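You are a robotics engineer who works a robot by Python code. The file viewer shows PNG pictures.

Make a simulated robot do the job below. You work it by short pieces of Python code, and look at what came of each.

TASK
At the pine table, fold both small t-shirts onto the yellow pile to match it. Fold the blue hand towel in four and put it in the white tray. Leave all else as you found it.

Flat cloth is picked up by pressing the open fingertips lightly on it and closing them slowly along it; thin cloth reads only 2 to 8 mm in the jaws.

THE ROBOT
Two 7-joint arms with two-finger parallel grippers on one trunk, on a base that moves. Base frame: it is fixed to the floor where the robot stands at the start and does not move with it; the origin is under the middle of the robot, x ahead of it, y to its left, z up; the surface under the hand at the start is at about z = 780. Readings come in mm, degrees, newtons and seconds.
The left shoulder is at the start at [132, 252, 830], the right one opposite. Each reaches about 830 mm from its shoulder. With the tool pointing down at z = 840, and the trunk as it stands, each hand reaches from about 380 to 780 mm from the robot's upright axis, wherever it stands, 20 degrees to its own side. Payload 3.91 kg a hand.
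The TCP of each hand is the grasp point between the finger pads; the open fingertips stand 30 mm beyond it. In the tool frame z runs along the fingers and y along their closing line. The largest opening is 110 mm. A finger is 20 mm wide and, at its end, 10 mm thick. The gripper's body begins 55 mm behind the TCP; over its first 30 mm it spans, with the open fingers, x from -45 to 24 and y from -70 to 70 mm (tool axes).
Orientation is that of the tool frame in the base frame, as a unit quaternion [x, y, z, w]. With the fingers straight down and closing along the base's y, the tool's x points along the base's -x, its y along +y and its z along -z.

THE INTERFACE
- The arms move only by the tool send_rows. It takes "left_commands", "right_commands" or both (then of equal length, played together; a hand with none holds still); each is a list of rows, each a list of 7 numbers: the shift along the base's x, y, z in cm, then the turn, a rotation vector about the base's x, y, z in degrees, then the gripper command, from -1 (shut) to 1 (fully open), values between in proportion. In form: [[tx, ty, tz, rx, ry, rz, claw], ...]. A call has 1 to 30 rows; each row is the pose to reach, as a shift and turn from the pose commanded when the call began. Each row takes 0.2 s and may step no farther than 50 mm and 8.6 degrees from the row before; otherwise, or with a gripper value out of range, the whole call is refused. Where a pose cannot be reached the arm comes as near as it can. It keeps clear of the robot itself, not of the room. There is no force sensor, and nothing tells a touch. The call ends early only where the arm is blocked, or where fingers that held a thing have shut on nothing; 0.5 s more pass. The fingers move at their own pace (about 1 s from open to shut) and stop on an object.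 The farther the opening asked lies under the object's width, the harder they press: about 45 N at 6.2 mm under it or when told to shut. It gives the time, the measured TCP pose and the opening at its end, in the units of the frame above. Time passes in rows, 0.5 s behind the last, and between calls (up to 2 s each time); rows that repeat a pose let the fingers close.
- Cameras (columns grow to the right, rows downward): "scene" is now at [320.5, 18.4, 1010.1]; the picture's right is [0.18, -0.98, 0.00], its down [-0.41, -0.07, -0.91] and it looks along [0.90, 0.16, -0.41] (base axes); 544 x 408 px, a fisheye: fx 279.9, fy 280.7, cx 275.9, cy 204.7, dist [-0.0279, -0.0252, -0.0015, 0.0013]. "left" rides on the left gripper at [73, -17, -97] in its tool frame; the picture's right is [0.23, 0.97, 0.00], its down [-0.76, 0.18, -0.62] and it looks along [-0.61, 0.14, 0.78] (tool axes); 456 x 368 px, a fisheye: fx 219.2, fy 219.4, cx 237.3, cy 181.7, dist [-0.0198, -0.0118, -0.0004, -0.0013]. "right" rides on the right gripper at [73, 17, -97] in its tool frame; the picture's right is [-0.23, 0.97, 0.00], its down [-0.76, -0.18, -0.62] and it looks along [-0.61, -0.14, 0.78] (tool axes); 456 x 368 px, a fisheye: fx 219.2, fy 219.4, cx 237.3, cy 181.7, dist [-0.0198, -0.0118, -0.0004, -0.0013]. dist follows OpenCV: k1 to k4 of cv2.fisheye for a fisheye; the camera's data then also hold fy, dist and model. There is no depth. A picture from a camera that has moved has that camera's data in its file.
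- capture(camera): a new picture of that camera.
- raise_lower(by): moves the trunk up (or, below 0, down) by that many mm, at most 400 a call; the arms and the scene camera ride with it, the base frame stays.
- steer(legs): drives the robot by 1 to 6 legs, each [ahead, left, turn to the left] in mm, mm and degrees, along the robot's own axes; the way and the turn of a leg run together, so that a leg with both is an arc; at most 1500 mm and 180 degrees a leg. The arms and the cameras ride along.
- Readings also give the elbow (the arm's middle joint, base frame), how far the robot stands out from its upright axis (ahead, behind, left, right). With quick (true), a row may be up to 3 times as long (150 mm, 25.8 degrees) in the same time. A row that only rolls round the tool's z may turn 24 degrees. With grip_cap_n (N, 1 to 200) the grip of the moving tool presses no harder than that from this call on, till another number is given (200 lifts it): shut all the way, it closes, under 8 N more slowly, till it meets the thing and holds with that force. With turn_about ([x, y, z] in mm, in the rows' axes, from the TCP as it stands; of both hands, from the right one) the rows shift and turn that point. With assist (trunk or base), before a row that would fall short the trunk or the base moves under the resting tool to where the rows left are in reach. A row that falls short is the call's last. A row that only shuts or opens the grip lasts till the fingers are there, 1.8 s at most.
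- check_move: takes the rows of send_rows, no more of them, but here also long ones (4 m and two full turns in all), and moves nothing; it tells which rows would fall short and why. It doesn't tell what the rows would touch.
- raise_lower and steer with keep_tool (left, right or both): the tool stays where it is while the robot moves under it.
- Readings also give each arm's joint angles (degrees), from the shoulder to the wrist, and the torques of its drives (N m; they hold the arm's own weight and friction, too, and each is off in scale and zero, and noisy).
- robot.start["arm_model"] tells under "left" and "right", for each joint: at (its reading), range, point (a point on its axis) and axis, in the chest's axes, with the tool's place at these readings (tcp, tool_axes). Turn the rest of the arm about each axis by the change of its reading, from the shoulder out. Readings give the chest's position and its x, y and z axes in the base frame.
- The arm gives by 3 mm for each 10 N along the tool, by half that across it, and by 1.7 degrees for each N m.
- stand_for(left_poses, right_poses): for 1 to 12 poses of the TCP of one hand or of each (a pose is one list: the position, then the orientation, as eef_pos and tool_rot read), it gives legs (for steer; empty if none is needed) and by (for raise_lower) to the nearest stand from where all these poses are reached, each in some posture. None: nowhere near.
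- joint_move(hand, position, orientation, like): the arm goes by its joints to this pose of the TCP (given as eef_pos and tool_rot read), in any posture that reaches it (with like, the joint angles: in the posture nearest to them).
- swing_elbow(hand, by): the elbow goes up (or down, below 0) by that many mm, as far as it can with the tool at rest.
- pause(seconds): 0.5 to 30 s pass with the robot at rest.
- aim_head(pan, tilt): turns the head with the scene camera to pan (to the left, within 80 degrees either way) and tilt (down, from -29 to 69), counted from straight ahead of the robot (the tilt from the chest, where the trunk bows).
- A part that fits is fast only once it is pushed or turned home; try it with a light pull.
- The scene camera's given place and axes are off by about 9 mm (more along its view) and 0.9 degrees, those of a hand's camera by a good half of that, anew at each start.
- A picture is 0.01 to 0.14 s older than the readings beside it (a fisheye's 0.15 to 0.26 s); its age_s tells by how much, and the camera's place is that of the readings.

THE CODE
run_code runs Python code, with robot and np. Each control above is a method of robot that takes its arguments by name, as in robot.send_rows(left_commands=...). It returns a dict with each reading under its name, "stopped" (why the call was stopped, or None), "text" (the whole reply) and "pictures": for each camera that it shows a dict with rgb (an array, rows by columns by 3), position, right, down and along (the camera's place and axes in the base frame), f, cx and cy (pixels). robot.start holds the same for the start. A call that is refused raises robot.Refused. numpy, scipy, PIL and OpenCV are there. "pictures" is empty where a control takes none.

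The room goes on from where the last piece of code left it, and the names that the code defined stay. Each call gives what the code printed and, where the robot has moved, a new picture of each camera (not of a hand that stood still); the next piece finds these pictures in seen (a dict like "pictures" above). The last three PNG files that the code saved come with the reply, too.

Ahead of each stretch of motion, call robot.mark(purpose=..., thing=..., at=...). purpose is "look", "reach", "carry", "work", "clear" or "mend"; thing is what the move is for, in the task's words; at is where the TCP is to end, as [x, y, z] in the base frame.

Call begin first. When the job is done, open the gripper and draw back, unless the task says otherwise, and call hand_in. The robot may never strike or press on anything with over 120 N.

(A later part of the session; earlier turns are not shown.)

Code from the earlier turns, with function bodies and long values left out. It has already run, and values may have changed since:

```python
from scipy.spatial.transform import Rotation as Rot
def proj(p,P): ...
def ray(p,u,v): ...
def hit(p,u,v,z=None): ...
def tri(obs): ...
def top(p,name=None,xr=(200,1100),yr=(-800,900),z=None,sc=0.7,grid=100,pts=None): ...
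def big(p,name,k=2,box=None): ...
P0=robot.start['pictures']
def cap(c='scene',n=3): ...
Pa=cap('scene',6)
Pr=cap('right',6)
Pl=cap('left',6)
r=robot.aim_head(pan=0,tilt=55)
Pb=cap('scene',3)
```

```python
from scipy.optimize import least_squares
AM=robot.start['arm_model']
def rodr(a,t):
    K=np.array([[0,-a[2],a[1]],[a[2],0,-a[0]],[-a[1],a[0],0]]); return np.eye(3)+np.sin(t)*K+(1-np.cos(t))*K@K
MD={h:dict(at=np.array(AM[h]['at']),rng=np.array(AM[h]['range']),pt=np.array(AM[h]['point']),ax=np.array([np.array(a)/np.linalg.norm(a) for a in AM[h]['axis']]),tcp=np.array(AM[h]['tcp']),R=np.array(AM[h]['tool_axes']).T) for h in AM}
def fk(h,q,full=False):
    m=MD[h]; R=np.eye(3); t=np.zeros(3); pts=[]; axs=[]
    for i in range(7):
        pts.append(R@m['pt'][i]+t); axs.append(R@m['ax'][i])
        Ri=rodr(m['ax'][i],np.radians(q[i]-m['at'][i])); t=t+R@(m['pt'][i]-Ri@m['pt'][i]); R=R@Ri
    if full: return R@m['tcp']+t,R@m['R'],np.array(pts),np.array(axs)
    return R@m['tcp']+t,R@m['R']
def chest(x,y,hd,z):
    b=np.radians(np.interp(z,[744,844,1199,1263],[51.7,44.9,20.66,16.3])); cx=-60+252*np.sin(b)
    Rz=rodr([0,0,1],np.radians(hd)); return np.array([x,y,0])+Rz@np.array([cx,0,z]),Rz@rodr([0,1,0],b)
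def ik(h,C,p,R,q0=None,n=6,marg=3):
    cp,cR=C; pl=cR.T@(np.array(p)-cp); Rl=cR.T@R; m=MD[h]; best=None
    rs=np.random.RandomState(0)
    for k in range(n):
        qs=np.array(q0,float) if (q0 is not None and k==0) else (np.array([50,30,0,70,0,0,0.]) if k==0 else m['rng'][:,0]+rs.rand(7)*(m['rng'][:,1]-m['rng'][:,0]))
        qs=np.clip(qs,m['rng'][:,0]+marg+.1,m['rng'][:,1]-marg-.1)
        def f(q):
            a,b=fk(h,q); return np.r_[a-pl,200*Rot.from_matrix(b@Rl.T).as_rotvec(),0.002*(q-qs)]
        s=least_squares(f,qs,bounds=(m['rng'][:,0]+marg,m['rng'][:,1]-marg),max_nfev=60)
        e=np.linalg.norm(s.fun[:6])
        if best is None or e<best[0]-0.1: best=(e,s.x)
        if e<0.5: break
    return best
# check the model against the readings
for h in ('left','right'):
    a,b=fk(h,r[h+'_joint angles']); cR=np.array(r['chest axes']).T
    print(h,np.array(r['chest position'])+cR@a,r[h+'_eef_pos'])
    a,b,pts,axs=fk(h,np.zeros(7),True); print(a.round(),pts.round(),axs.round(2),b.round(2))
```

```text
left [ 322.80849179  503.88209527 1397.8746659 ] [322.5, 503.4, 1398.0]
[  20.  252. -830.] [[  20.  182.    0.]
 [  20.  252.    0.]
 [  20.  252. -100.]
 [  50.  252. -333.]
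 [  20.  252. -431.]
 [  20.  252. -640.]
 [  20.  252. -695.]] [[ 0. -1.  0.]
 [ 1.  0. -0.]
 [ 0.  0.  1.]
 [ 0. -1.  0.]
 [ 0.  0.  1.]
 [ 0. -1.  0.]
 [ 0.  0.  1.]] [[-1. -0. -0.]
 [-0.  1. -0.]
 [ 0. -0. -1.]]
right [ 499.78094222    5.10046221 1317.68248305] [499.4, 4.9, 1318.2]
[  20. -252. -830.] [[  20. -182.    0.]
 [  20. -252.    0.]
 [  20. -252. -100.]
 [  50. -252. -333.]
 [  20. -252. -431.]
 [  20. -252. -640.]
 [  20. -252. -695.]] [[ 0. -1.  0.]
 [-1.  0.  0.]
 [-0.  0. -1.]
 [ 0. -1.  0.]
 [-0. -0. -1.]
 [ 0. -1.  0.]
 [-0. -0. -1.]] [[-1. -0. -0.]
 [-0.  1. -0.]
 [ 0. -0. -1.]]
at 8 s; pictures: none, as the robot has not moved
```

```python
from scipy.spatial.transform import Slerp
HD=5.5
eu=np.array([np.cos(np.radians(HD)),np.sin(np.radians(HD)),0]); ev=np.array([-eu[1],eu[0],0]); ez=np.array([0,0,1.])
def W(u,v,z): return u*eu+v*ev+z*ez
def UV(p): p=np.asarray(p,float); return np.array([p[:2]@eu[:2],p[:2]@ev[:2],p[2] if len(p)>2 else 0]).round(1)
R0=Rot.from_quat([0,1,0,0])
def ori(yaw,tilt=0,toward=0,hd=HD):
    # yaw about z (table frame); fingers lean by tilt toward azimuth 'toward' (table frame)
    a=np.radians(toward+hd); axis=np.array([np.sin(a),-np.cos(a),0])
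    return Rot.from_rotvec(axis*np.radians(tilt))*Rot.from_euler('z',yaw+hd,degrees=True)*R0
CMD={}; LAST={}
def sync(r,hands=('left','right')):
    LAST.clear(); LAST.update(r)
    for h in hands:
        o=CMD[h][2] if h in CMD else 110.
        CMD[h]=(np.array(r[h+'_eef_pos'],float),Rot.from_quat(r[h+'_tool_rot']),o)
def rows_of(h,traj):
    p0,r0,_=CMD[h]
    return [[*((np.asarray(p)-p0)/10).round(3).tolist(),*np.degrees((R*r0.inv()).as_rotvec()).round(3).tolist(),float(np.clip(o/55-1,-1,1))] for p,R,o in traj]
def show(r,hands=('left','right')):
    for h in hands:
        e=np.array(r[h+'_eef_pos'])-CMD[h][0]; a=np.degrees((Rot.from_quat(r[h+'_tool_rot'])*CMD[h][1].inv()).magnitude())
        print(h,'uvz',UV(r[h+'_eef_pos']),'err',e.round(1),round(a,1),'open',r[h+'_opening'],'q',np.round(r[h+'_joint angles']).astype(int).tolist(),'tq',r[h+'_joint torques'][:6])
def pad(L,R):
    if L and R:
        n=max(len(L),len(R)); L=L+[L[-1]]*(n-len(L)); R=R+[R[-1]]*(n-len(R))
    return L,R
def check(L=None,R=None):
    L,R=pad(L,R); kw={}
    n=len(L or R); idx=np.unique(np.linspace(0,n-1,min(n,30)).round().astype(int))
    if L: kw['left_commands']=rows_of('left',[L[i] for i in idx])
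    if R: kw['right_commands']=rows_of('right',[R[i] for i in idx])
    t=robot.check_move(**kw)['text']; print('check:',t); return t
def go(L=None,R=None,quiet=False,**opt):
    L,R=pad(L,R); n=len(L or R); k=int(np.ceil(n/30)); cuts=np.linspace(0,n,k+1).round().astype(int)
    for a,b in zip(cuts[:-1],cuts[1:]):
        kw={}
        if L: kw['left_commands']=rows_of('left',L[a:b])
        if R: kw['right_commands']=rows_of('right',R[a:b])
        r=robot.send_rows(**kw,**opt); LAST.clear(); LAST.update(r)
        for h,T in (('left',L),('right',R)):
            if T: CMD[h]=(np.array(T[b-1][0],float),T[b-1][1],T[b-1][2])
        if r['stopped']:
            print('STOPPED',r['stopped']); print(r['text']); sync(r,[h for h,T in (('left',L),('right',R)) if T]); return r
    if not quiet: print('t',r['time']); show(r,[h for h,T in (('left',L),('right',R)) if T])
    return r
from scipy.interpolate import PchipInterpolator
def path(start,wps,n=None,v=35,w=7,ease=True):
    # smooth path through waypoints (pos,Rot,opening); v mm and w degrees a row at most
    P=[start]+list(wps)
    d=[max(np.linalg.norm(np.asarray(b[0])-a[0])/v,np.degrees((b[1]*a[1].inv()).magnitude())/w,abs(b[2]-a[2])/40,1e-3) for a,b in zip(P[:-1],P[1:])]
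    s=np.r_[0,np.cumsum(d)]
    if n is None: n=int(np.ceil(s[-1]*1.12+(1.5 if ease else 0)))
    n=max(n,1)
    w_=np.ones(n)
    if ease and n>=4: w_[0]=.55; w_[-1]=.35; w_[-2]=.75
    t=np.clip(np.cumsum(w_)/w_.sum()*s[-1],0,s[-1])
    pos=PchipInterpolator(s,np.array([p[0] for p in P]))(t) if len(P)>2 else np.array([P[0][0]+(np.asarray(P[1][0])-P[0][0])*x/s[-1] for x in t])
    rot=Slerp(s,Rot.concatenate([p[1] for p in P]))(t); op=np.interp(t,s,[p[2] for p in P])
    return [(pos[i],rot[i],op[i]) for i in range(n)]
def both(Lw,Rw,sL=None,sR=None,**k):
    sL=sL or CMD['left']; sR=sR or CMD['right']
    n=k.pop('n',None) or max(len(path(sL,Lw,**k)),len(path(sR,Rw,**k)))
    return path(sL,Lw,n=n,**k),path(sR,Rw,n=n,**k)
def tip(u,v,z,R,o): # pose with the point between the fingertips at u,v,z
    return (W(u,v,z)-R.apply([0,0,30]),R,o)
def topt(p,name,ur=(330,1120),vr=(-780,780),z=None,sc=0.8,grid=100,pts=None):
    # top view in the table's axes
    M=np.array([eu,ev,ez]); q=dict(p)
    for k in ('position','right','down','along'): q[k]=M@np.asarray(p[k])
    return top(q,name,xr=ur,yr=vr,z=z,sc=sc,grid=grid,pts=pts)
def drive_to(u,v,hd,**k):
    x,y,h=LAST['robot x, y, heading']; T=W(u,v,0); d=T[:2]-[x,y]; dh=hd-h; hm=np.radians(h+dh/2)
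    f=(np.radians(dh)/2/np.sin(np.radians(dh)/2)) if abs(dh)>1e-3 else 1
    a=(d[0]*np.cos(hm)+d[1]*np.sin(hm))*f; l=(-d[0]*np.sin(hm)+d[1]*np.cos(hm))*f
    r=robot.steer(legs=[[float(a),float(l),float(dh)]],**k); sync(r)
    x,y,h=r['robot x, y, heading']; print('stopped',r['stopped'],'base uv',UV([x,y])[:2],'heading',h,'t',r['time']); return r
sync(r)
robot.mark(purpose='reach',thing='red t-shirt',at=W(480,72,880).tolist())
r=drive_to(175,-80,5.5); print(r['text'])
Pb=cap('scene',3); topt(Pb,'t.png')
```

```text
stopped None base uv [175.3 -78. ] heading 5.0 t 9.6
time: 9.6
left_eef_pos: [459.6, 465.6, 1397.9]
left_tool_rot: [-0.044, 0.999, 0.003, -0.002]
left_opening: 110.0
left_joint angles: [25.9, 136.2, 13.6, 75.2, 133.8, -115.3, -0.7]
left_joint torques: [6.16, 12.03, 5.43, -4.7, 0.1, -0.18, 0.01]
left_elbow: [193.0, 417.1, 1439.0]
right_eef_pos: [678.2, -16.7, 1317.7]
right_tool_rot: [-0.039, 0.999, -0.001, 0.001]
right_opening: 110.0
right_joint angles: [141.8, -2.0, -81.2, 48.5, 110.0, -115.3, 57.9]
right_joint torques: [18.38, 4.18, 6.33, -2.02, 0.08, -0.06, -0.04]
right_elbow: [525.0, -245.8, 1366.9]
trunk travel left (down, up): [-450.0, 65.0]
robot x, y, heading: [182.0, -60.8, 5.0]
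stands out: [550.0, 280.0, 570.0, 310.0]
chest position: [209.1, -61.2, 1198.9]
chest axes: [[0.9319, 0.0798, -0.3539], [-0.0853, 0.9964, 0.0002], [0.3526, 0.03, 0.9353]]
head pan, tilt: [0.0, 55.0]
at 10 s; pictures: scene, right, left, t.png
```

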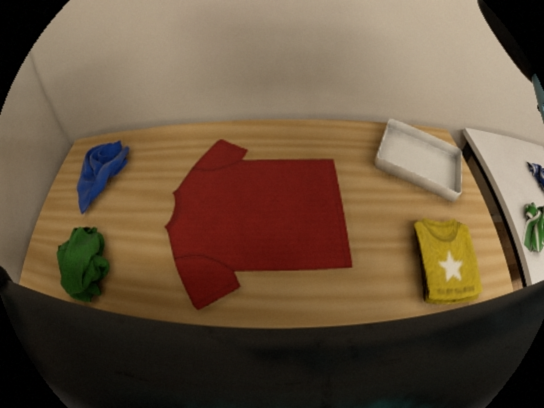

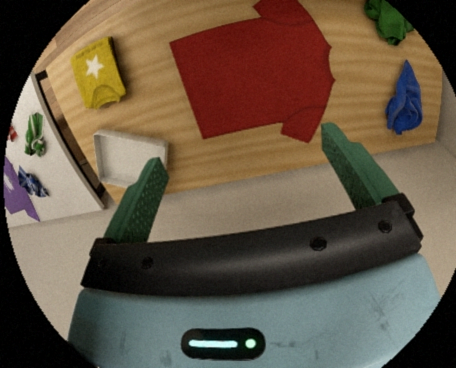

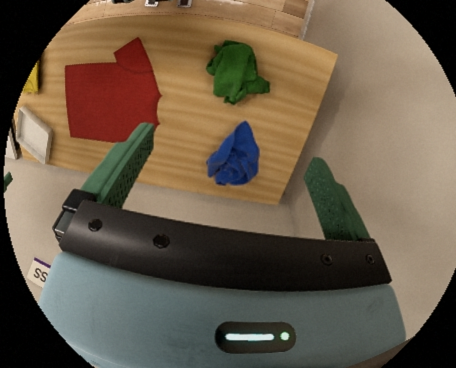

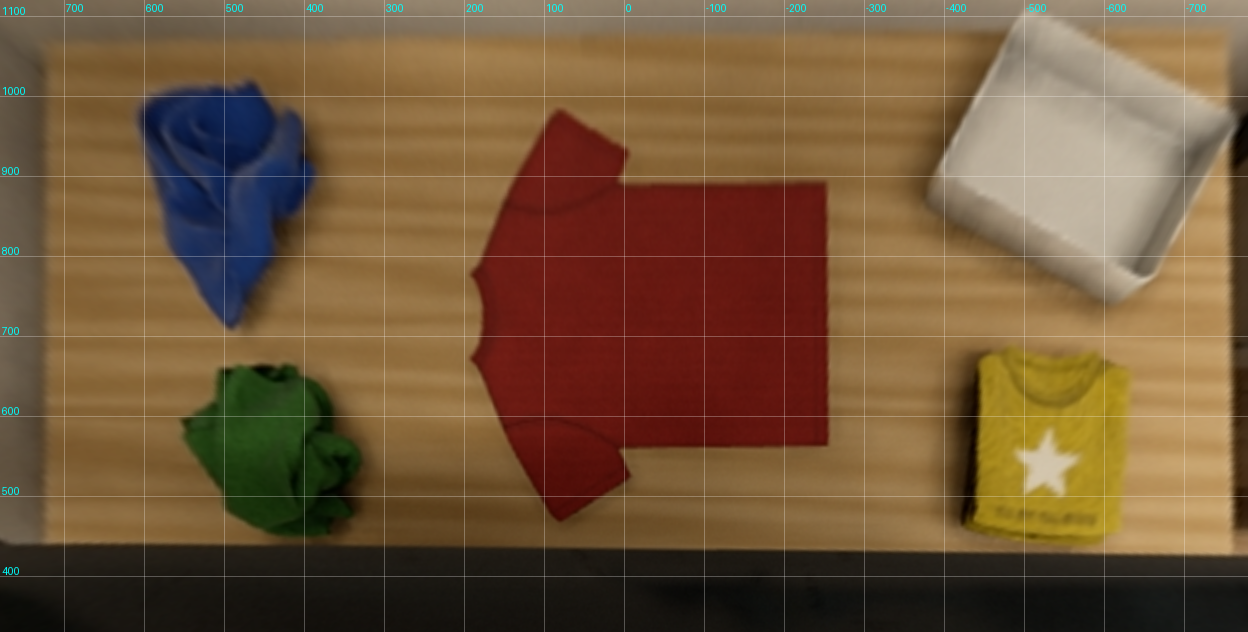

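```python
RL=ori(-90); RR=ori(90)
L,R=both([tip(482,76,835,RL,34)],[tip(575,-234,835,RR,34)],v=45)
print(len(L)); check(L,R)
for tl in (0,20,35):
    L2=L[::3]+[tip(482,76,781,RL,0),tip(630,76,900,RL,0),tip(770,76,800,ori(-90,tl,180),0)]
    R2=R[::3]+[tip(575,-234,781,RR,0),tip(630,-234,840,RR,0),tip(680,-234,800,ori(90,tl,180),0)]
    check(L2,R2)
```

```text
18
check: every row is in reach
check: left hand would fall short: row 7, 9 (row 7: joint 1, 2 at its end (1 is at the shoulder); short by 11.0 mm and 1.0 degrees; another posture of the arm reaches the last pose; with assist the robot looks for a place from which the rows are in reach)
check: left hand would fall short: row 7, 9 (row 7: joint 1, 2 at its end (1 is at the shoulder); short by 11.0 mm and 1.0 degrees; the last pose is in reach with the trunk moved by -150.0 mm; with assist the robot looks for a place from which the rows are in reach)
check: left hand would fall short: row 7, 9 (row 7: joint 1, 2 at its end (1 is at the shoulder); short by 11.0 mm and 1.0 degrees; the last pose is in reach with the trunk moved by -200.0 mm; with assist the robot looks for a place from which the rows are in reach)
at 10 s; pictures: scene
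```

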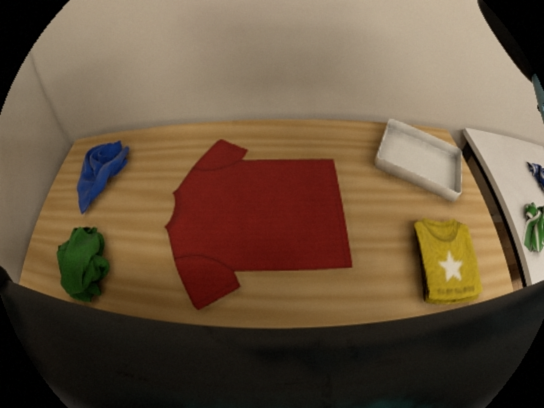

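```python
def Cnow(): return np.array(LAST['chest position'],float),Rot.from_matrix(np.array(LAST['chest axes']).T).as_matrix()
def sols(h,pose,C=None):
    C=C or Cnow(); out=[]
    for q2 in (10,30,50,70):
        e,q=ik(h,C,pose[0],pose[1].as_matrix(),q0=[20,q2,-30,100,30,-60,0],n=1)
        a,b,pts,_=fk(h,q,True); print(h,round(e,1),q.round().astype(int).tolist(),'elbow',UV(C[0]+C[1]@pts[3]))
        out.append(q)
    return out
sl=sols('left',tip(482,76,850,RL,34)); sr=sols('right',tip(575,-234,850,RR,34))
sols('left',tip(770,76,800,RL,34));sols('right',tip(680,-234,800,ori(90,35,180),0));
```

```text
left 0.0 [55, 38, -57, 135, 54, -112, -13] elbow [394.2 355.  971.4]
left 0.0 [55, 38, -57, 135, 54, -112, -13] elbow [394.2 355.  971.4]
left 0.0 [55, 38, -57, 135, 54, -112, -13] elbow [394.2 355.  971.4]
left 0.0 [60, 41, -63, 135, 57, -108, -10] elbow [408.1 365.5 992.5]
right 0.0 [60, 30, -52, 116, 53, -112, -27] elbow [ 420.6 -482.6  971.8]
right 0.0 [60, 30, -52, 116, 53, -112, -27] elbow [ 420.6 -482.6  971.8]
right 0.0 [63, 32, -56, 116, 56, -109, -25] elbow [ 428.6 -492.7  986.9]
right 0.0 [73, 37, -68, 116, 62, -100, -20] elbow [ 448.2 -512.4 1028.5]
left 0.0 [73, 12, -45, 62, 41, -97, -59] elbow [ 496.9  219.2 1005.7]
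left 0.0 [72, 12, -44, 62, 40, -97, -59] elbow [ 495.8  217.  1003.7]
left 0.0 [75, 14, -50, 62, 46, -95, -57] elbow [ 501.1  227.6 1014.6]
left 0.0 [77, 16, -56, 62, 51, -93, -55] elbow [ 505.8  235.7 1025.1]
right 0.0 [85, 4, -65, 31, 72, -111, -65] elbow [ 523.7 -332.4 1056.3]
right 0.0 [83, 3, -60, 31, 67, -112, -65] elbow [ 521.8 -330.  1052.1]
right 0.0 [83, 3, -60, 31, 67, -112, -65] elbow [ 521.8 -330.  1052.1]
right 0.0 [83, 3, -60, 31, 67, -112, -65] elbow [ 521.8 -330.  1052.1]
at 10 s; pictures: none, as the robot has not moved
```

```python
def jmove(h,pose,like=None):
    kw=dict(like=[float(x) for x in like]) if like is not None else {}
    r=robot.joint_move(hand=h,position=np.asarray(pose[0]).round(1).tolist(),orientation=pose[1].as_quat().round(5).tolist(),**kw)
    LAST.clear(); LAST.update(r)
    if r['stopped']: print('STOPPED',r['stopped']); sync(r,[h])
    else: CMD[h]=(np.array(pose[0],float),pose[1],CMD[h][2])
    print('t',r['time']); show(r,[h]); return r
robot.mark(purpose='reach',thing='red t-shirt, near sleeve and hem corner',at=tip(482,76,781,RL,34)[0].tolist())
r=jmove('left',tip(482,76,900,RL,110),like=[75,45,-80,135,62,-97,0])
L,R=both([tip(482,76,825,RL,34)],[tip(575,-234,825,RR,34)],v=45)
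if 'every row' in check(L,R): r=go(L,R)
```

```text
t 13.8
left uvz [482.1  75.4 929.9] err [ 0.2 -0.5 -0.1] 0.1 open 110.0 q [80, 44, -74, 138, 71, -102, 0] tq [12.11, 2.31, 6.05, 1.99, -0.03, -0.01]
check: every row is in reach
t 17.8
left uvz [482.3  75.6 854.8] err [ 0.3 -0.3 -0.2] 0.2 open 32.8 q [72, 44, -81, 132, 58, -95, -5] tq [11.17, 2.93, 5.84, 3.83, 0.08, -0.13]
right uvz [ 573.4 -233.9  855.5] err [-1.6 -0.1  0.5] 0.4 open 32.8 q [104, 37, -109, 115, 75, -72, -10] tq [15.91, 0.99, 8.87, 1.63, 0.1, -0.04]
at 18 s; pictures: scene, right, left
```

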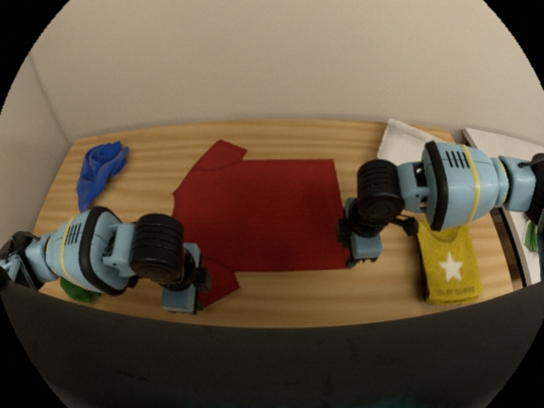

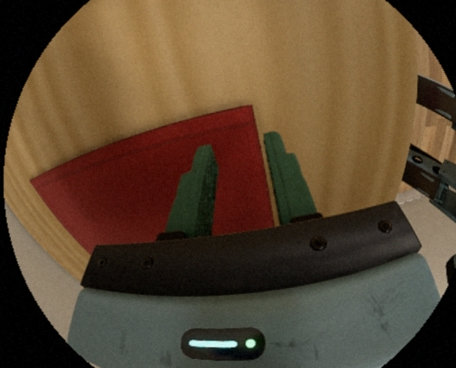

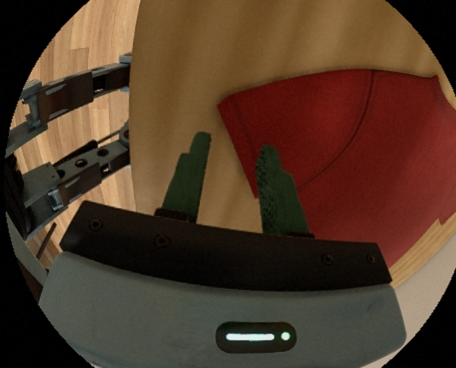

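```python
Pl=cap('left',3); Pr=cap('right',3)
big(Pl,'a.png',2.5)
topt(Pl,'b.png',ur=(400,650),vr=(-50,200),z=782,sc=3,grid=20,pts=[UV(LAST['left_eef_pos'])])
topt(Pr,'t.png',ur=(480,730),vr=(-330,-80),z=782,sc=3,grid=20,pts=[UV(LAST['right_eef_pos'])])
for h,p in (('left',Pl),('right',Pr)):
    e=np.array(LAST[h+'_eef_pos']); Rr_=Rot.from_quat(LAST[h+'_tool_rot'])
    print(h,[proj(p,e+Rr_.apply([x,y,30]))[0].round(1).tolist() for x in (10,) for y in (-26.4,-16.4,16.4,26.4)])
```

```text
left [[201.6, 129.8], [216.9, 132.7], [266.0, 142.9], [280.1, 146.2]]
right [[195.9, 147.5], [209.9, 144.2], [258.5, 134.0], [273.6, 131.2]]
at 18 s; pictures: a.png, b.png, t.png
```

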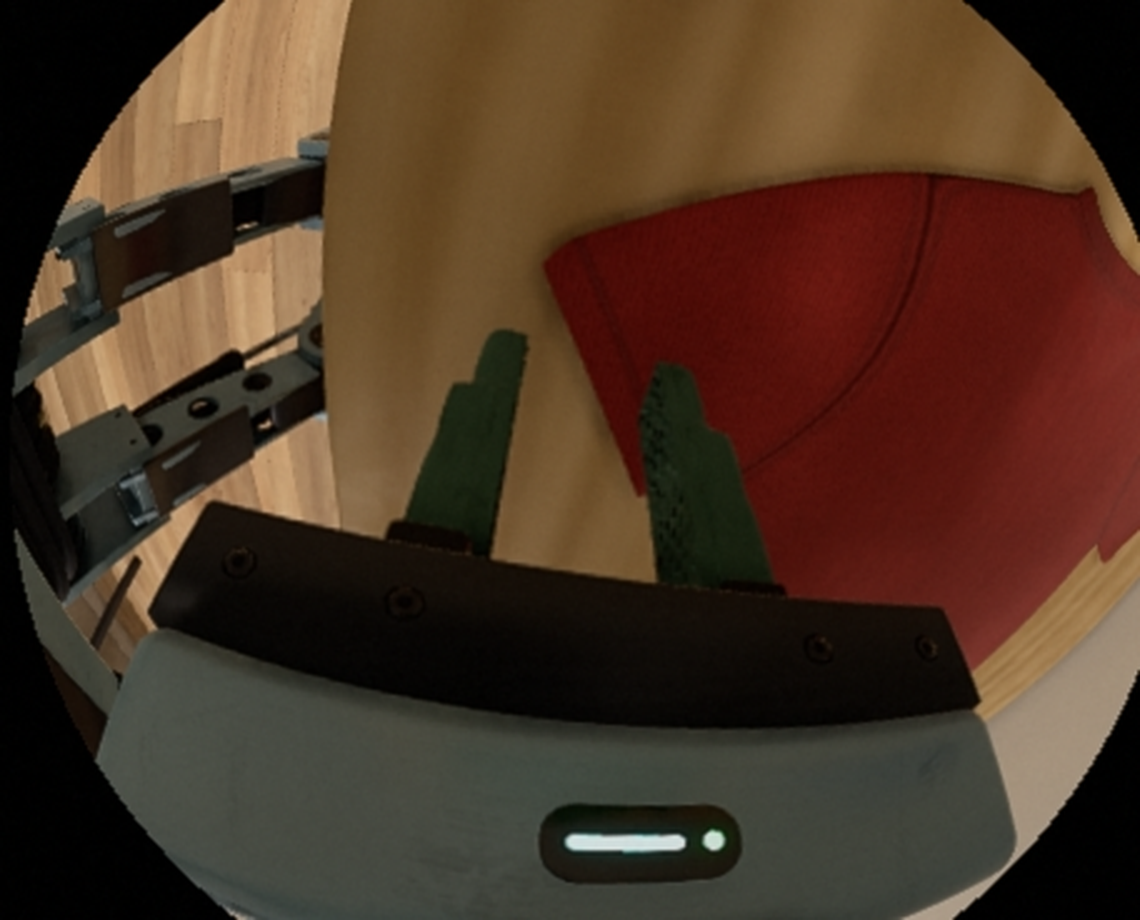

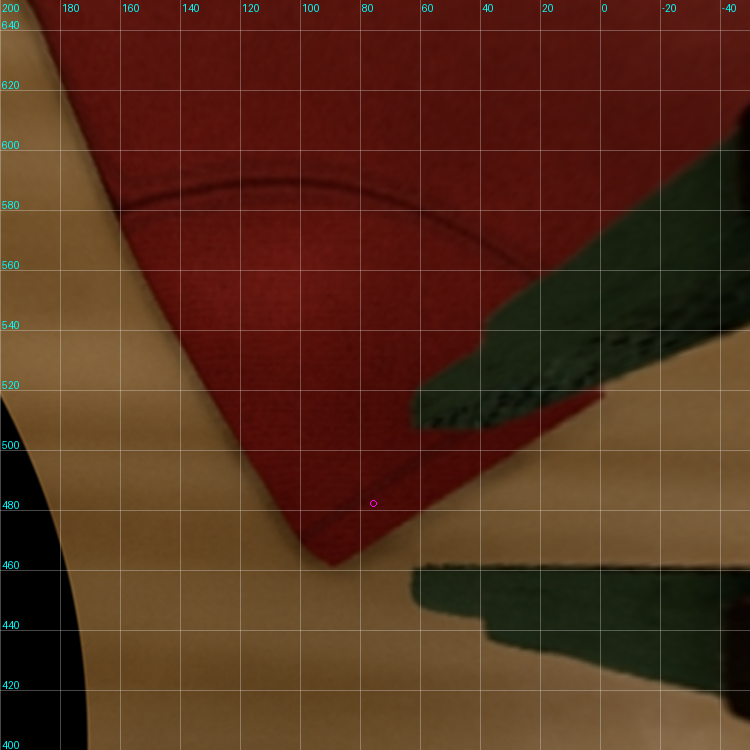

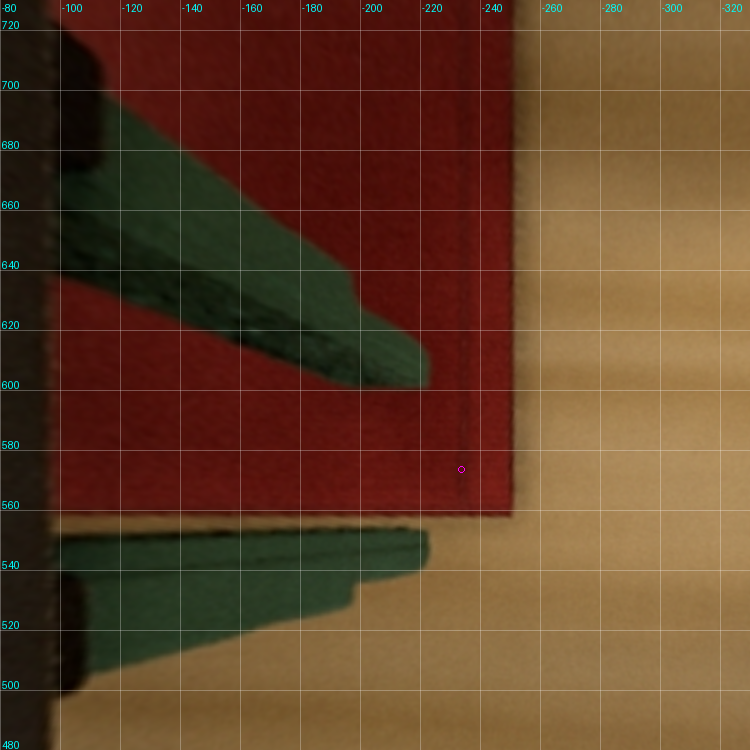

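```python
for px in [(38,100),(92,85),(125,68),(60,198),(100,175),(25,225),(10,170),(45,275)]:
    d=ray(Pl,*px); o=Pl['position']; print(px,[UV(o+d*(vv-o@ev)/(d@ev)).tolist() for vv in (22,-78,-178)])
L,R=both([tip(481,84,786,RL,34)],[tip(576,-232,786,RR,34)],n=4)
r=go(L,R)
r=go([tip(481,84,782,RL,34)],[tip(576,-232,782,RR,34)])
```

```text
(38, 100) [[88.1, 22.0, 646.1], [-210.5, -78.0, 404.0], [-509.1, -178.0, 161.9]]
(92, 85) [[180.1, 22.0, 553.9], [-45.5, -78.0, 238.8], [-271.2, -178.0, -76.4]]
(125, 68) [[172.4, 22.0, 375.1], [-59.3, -78.0, -81.8], [-291.1, -178.0, -538.6]]
(60, 198) [[342.7, 22.0, 854.3], [245.9, -78.0, 777.2], [149.0, -178.0, 700.1]]
(100, 175) [[366.7, 22.0, 816.1], [288.8, -78.0, 708.6], [210.9, -178.0, 601.2]]
(25, 225) [[323.2, 22.0, 892.6], [210.9, -78.0, 845.8], [98.6, -178.0, 799.0]]
(10, 170) [[239.3, 22.0, 841.8], [60.6, -78.0, 754.6], [-118.2, -178.0, 667.5]]
(45, 275) [[367.2, 22.0, 921.8], [289.7, -78.0, 898.1], [212.2, -178.0, 874.5]]
t 19.0
left uvz [481.6  83.8 816.2] err [ 0.6 -0.1  0.2] 0.1 open 32.8 q [69, 45, -83, 129, 53, -90, -8] tq [10.5, 2.64, 5.73, 4.66, 0.02, -0.08]
right uvz [ 574.8 -231.9  816.6] err [-1.2  0.   0.6] 0.2 open 32.8 q [100, 35, -111, 110, 71, -69, -10] tq [15.24, 0.84, 8.21, 1.61, -0.06, 0.13]
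t 19.5
left uvz [481.3  83.7 812.5] err [ 0.4 -0.3  0.5] 0.2 open 32.8 q [68, 45, -83, 128, 52, -90, -8] tq [10.61, 2.68, 5.4, 4.38, 0.18, -0.14]
right uvz [ 574.6 -231.6  813.9] err [-1.4  0.2  1.9] 0.3 open 32.8 q [100, 35, -111, 110, 71, -68, -10] tq [14.81, 1.54, 7.5, 1.58, -0.04, 0.16]
at 20 s; pictures: scene, right, left
```

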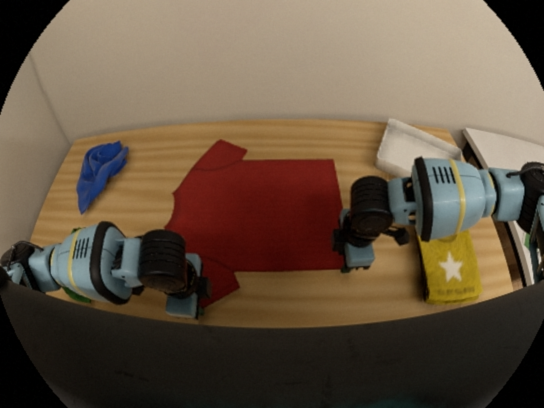

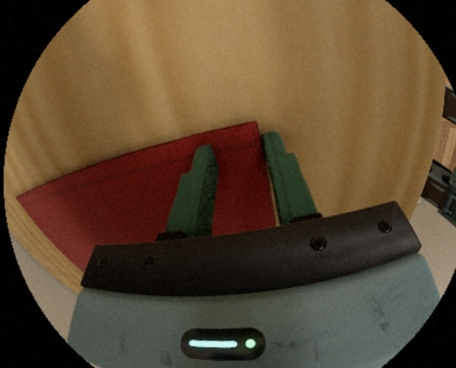

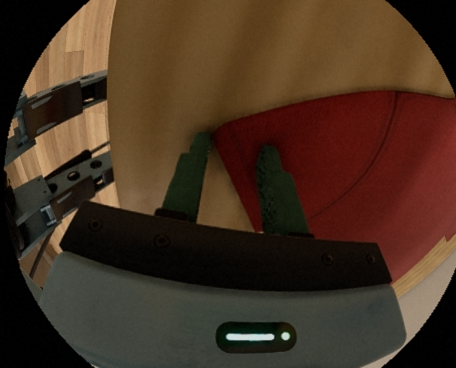

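```python
r=go([tip(481,84,778.5,RL,34)],[tip(577,-232,780.5,RR,34)])
```

```text
t 20.0
left uvz [481.1  83.5 811.7] err [ 0.2 -0.5  3.2] 0.3 open 32.8 q [68, 45, -83, 128, 52, -89, -8] tq [8.23, 2.55, 3.65, 2.98, 0.26, 0.09]
right uvz [ 575.6 -231.5  813.4] err [-1.5  0.3  2.9] 0.4 open 32.8 q [99, 35, -111, 110, 71, -68, -10] tq [13.42, 0.92, 7.23, 0.79, -0.16, 0.31]
at 20 s; pictures: scene
```

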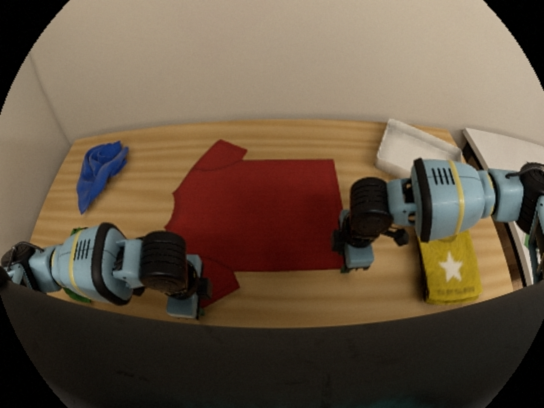

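```python
def closing(h,steps=(28,22,16,10,4,0,0),shift=np.zeros(3)):
    p,R,o=CMD[h]; return [(p+shift*(1-s/o),R,s) for s in steps]
r=go(closing('left'),closing('right'))
Pl=cap('left',1); Pr=cap('right',1); big(Pl,'a.png',4,(140,70,340,240)); big(Pr,'b.png',4,(140,70,340,240))
```

```text
t 27.5
left uvz [481.6  83.4 811.9] err [ 0.7 -0.5  3.4] 0.5 open 2.0 q [68, 46, -83, 129, 52, -89, -8] tq [8.62, 3.43, 3.48, 2.84, 0.23, -0.29]
right uvz [ 577.3 -231.4  813.4] err [0.2 0.6 2.9] 0.3 open 4.8 q [99, 35, -110, 110, 71, -68, -11] tq [13.25, 1.42, 6.19, 1.28, 0.16, -0.09]
at 28 s; pictures: scene, right, left, a.png, b.png
```

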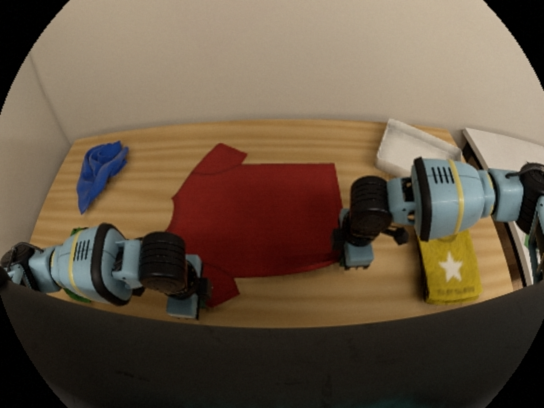

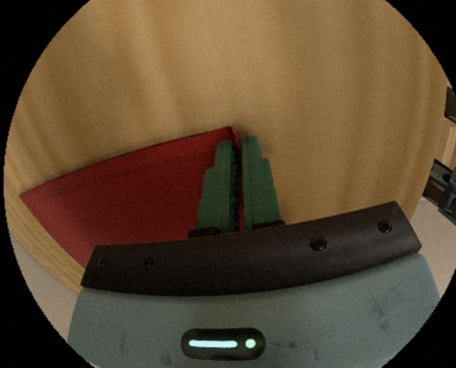

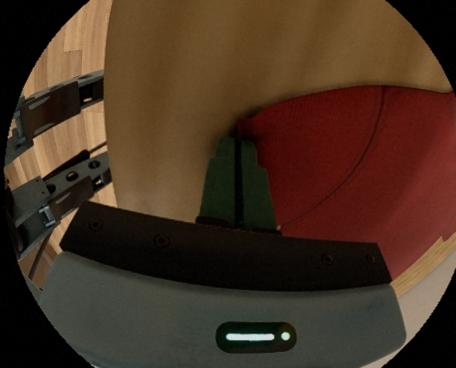

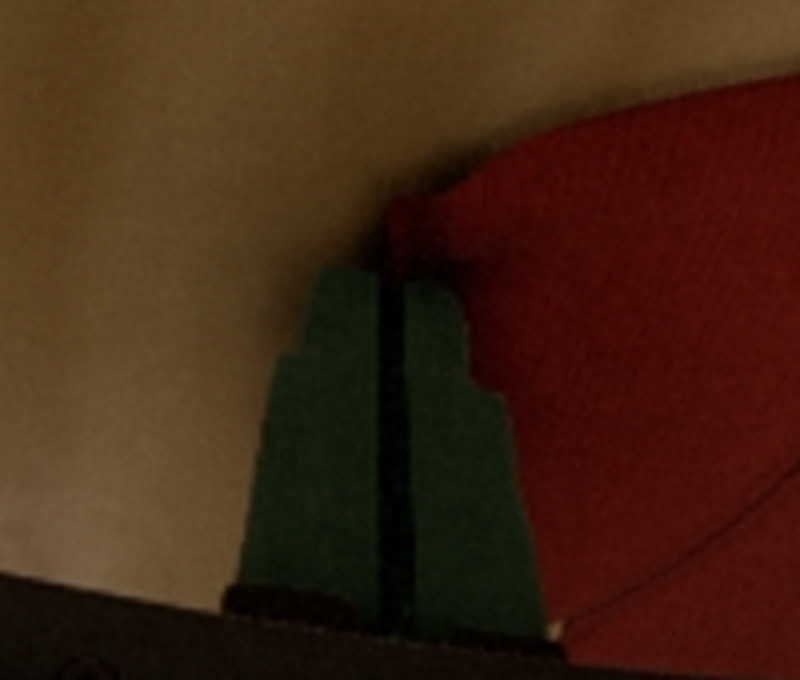

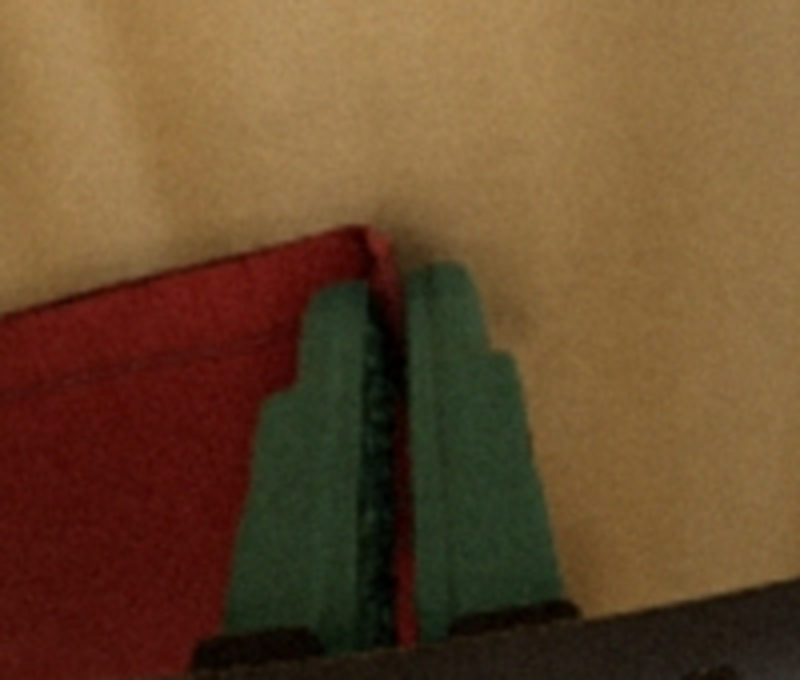

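```python
robot.mark(purpose='work',thing='red t-shirt, fold the near side in',at=tip(690,84,797,RL,0)[0].tolist())
L,R=both([tip(472,84,792,RL,0),tip(425,84,797,RL,0)],[tip(568,-232,792,RR,0),tip(521,-232,795,RR,0)],n=6)
if 'every row' in check(L,R): r=go(L,R)
Pb=cap('scene',2); topt(Pb,'t.png',ur=(400,1000),vr=(-350,300),z=782,sc=1.5,grid=50)
```

```text
check: every row is in reach
t 29.1
left uvz [425.6  84.3 827.4] err [0.6 0.4 0.4] 0.3 open 2.0 q [65, 47, -85, 139, 48, -94, 0] tq [9.63, 2.62, 5.14, 4.95, 0.2, -0.18]
right uvz [ 519.9 -231.9  826. ] err [-1.1 -0.   1. ] 0.1 open 4.4 q [100, 38, -112, 122, 66, -71, -1] tq [13.77, 1.73, 7.71, 2.16, 0.12, 0.04]
at 29 s; pictures: scene, right, left, t.png
```

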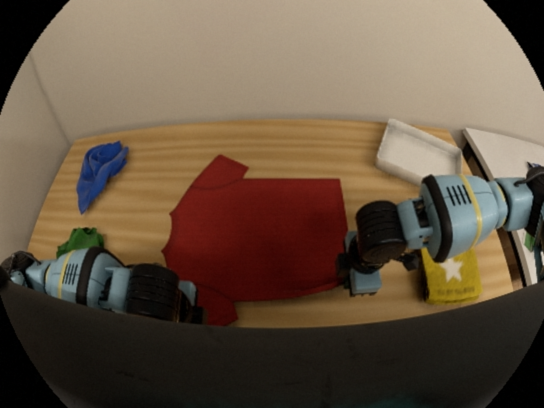

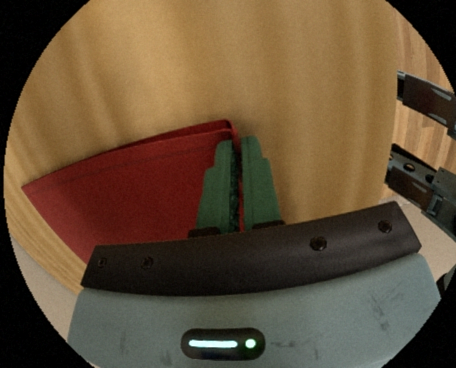

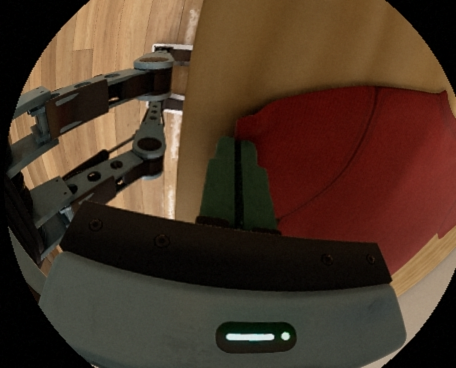

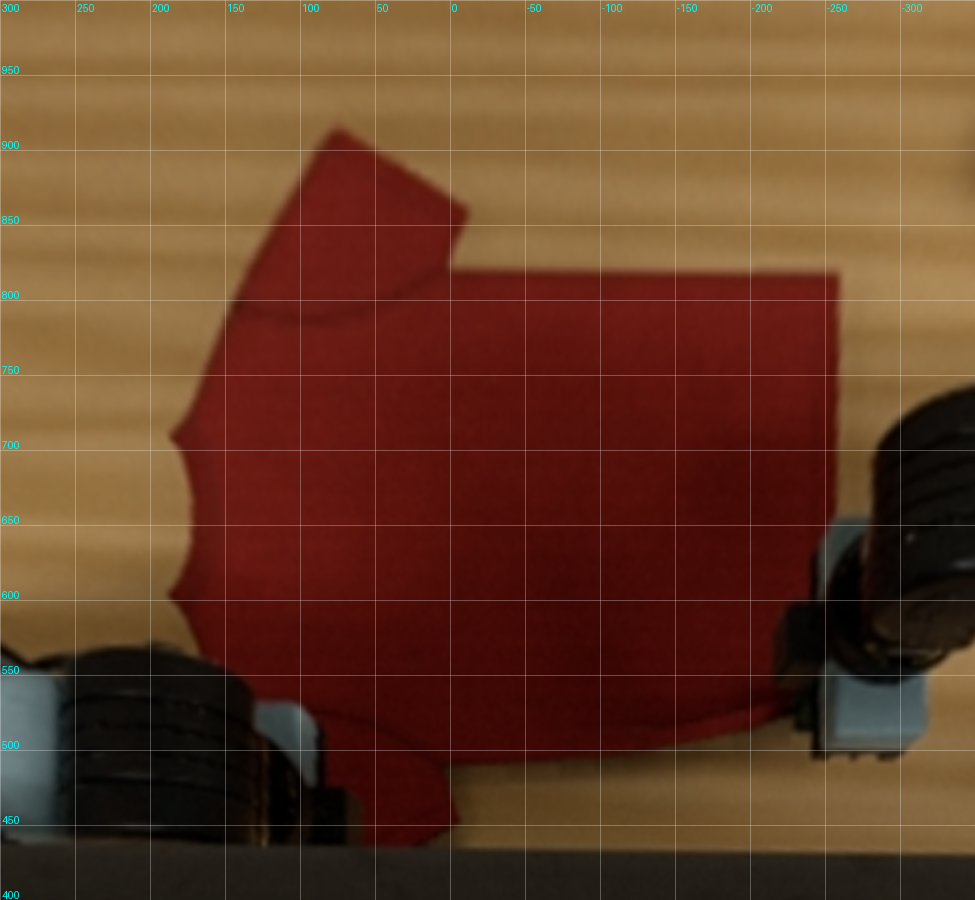

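```python
def arc(u0,u1,v0,v1,z0,z1,H,yaw,t0,t1,toward,n=14,o=0):
    out=[]
    w_=np.ones(n); w_[0]=.6; w_[-1]=.4; w_[-2]=.75; f=np.cumsum(w_)/w_.sum()
    for x in f:
        th=np.pi*x; a=(1-np.cos(th))/2
        out.append(tip(u0+(u1-u0)*a,v0+(v1-v0)*a,z0+(z1-z0)*a+H*np.sin(th),ori(yaw,t0+(t1-t0)*x,toward),o))
    return out
L=arc(425,696,84,82,797,800,105,-90,0,30,180); R=arc(521,602,-232,-234,795,799,28,90,0,35,180)
if 'every row' in check(L,R): r=go(L,R)
Pb=cap('scene',2); topt(Pb,'t.png',ur=(400,1000),vr=(-350,300),z=782,sc=1.5,grid=50)
```

```text
check: every row is in reach
t 32.7
left uvz [711.   81.6 825.7] err [ 0.  -0.4 -0.3] 0.3 open 2.0 q [88, 10, -78, 39, 84, -104, -61] tq [21.42, -0.53, 4.42, 1.81, 0.21, -0.49]
right uvz [ 618.8 -234.4  823.9] err [-0.4 -0.4  0.3] 0.2 open 4.4 q [96, 22, -104, 69, 110, -91, -45] tq [19.18, 0.71, 8.06, 0.36, 0.53, -0.48]
at 33 s; pictures: scene, right, left, t.png
```

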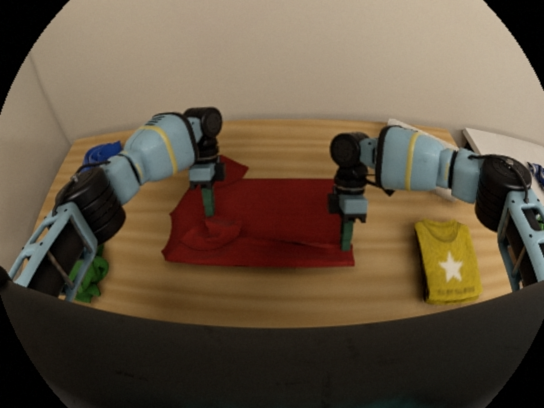

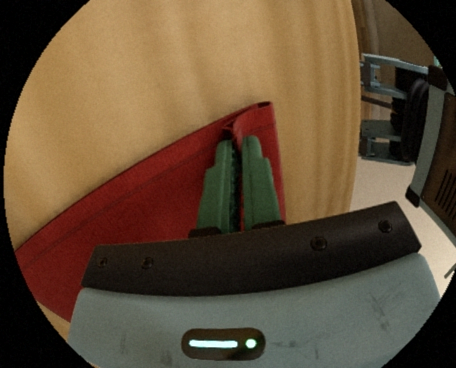

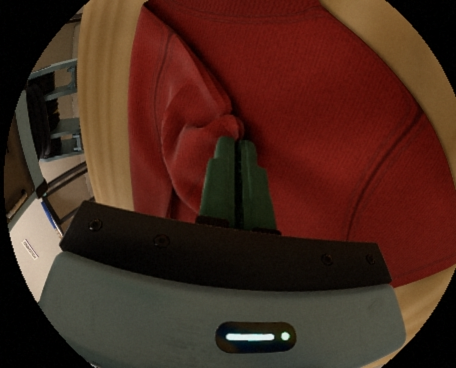

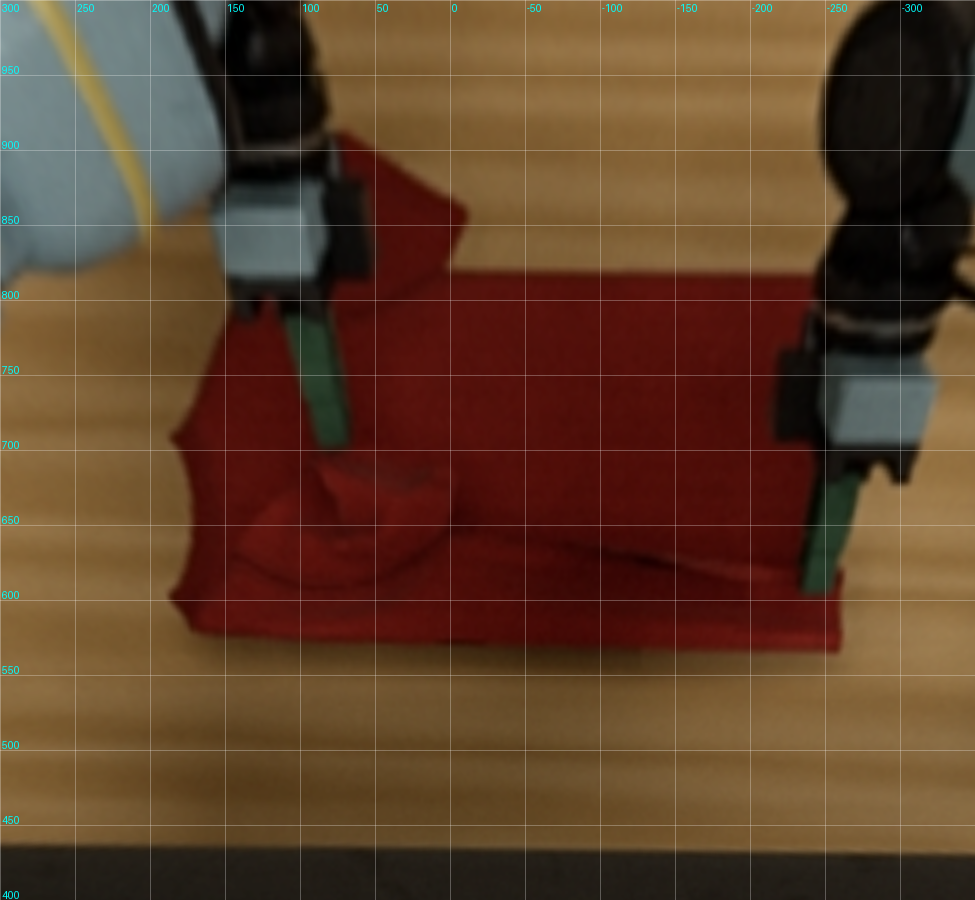

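```python
Pl=cap('left',2); Pr=cap('right',2); big(Pl,'a.png',5,(0,20,140,260)); big(Pr,'b.png',5,(330,0,456,240)); Plk,Prk=Pl,Pr
robot.mark(purpose='clear',thing='red t-shirt',at=tip(760,80,850,RL,34)[0].tolist())
L=[tip(696,82,801,ori(-90,30,180),26)]; R=[tip(602,-234,801,ori(90,35,180),26)]
L2,R2=both([tip(720,82,806,ori(-90,25,180),30),tip(760,80,850,ori(-90),34)],[tip(632,-234,806,ori(90,30,180),30),tip(700,-238,850,ori(90),34)],sL=L[0],sR=R[0])
L=L+L2;R=R+R2
if 'every row' in check(L,R): r=go(L,R)
Pb=cap('scene',2); topt(Pb,'t.png',ur=(400,1000),vr=(-350,300),z=782,sc=1.5,grid=50)
```

```text
check: every row is in reach
t 35.1
left uvz [760.8  80.  880.1] err [0.8 0.  0.1] 0.2 open 33.2 q [92, 24, -80, 70, 74, -87, -44] tq [20.66, 0.47, 7.38, 2.13, 0.14, -0.19]
right uvz [ 698.6 -237.9  880.2] err [-1.4  0.   0.2] 0.0 open 33.6 q [107, 29, -106, 87, 88, -73, -32] tq [19.34, 0.48, 9.08, -0.17, 0.12, -0.05]
at 35 s; pictures: scene, right, left, a.png, b.png, t.png
```

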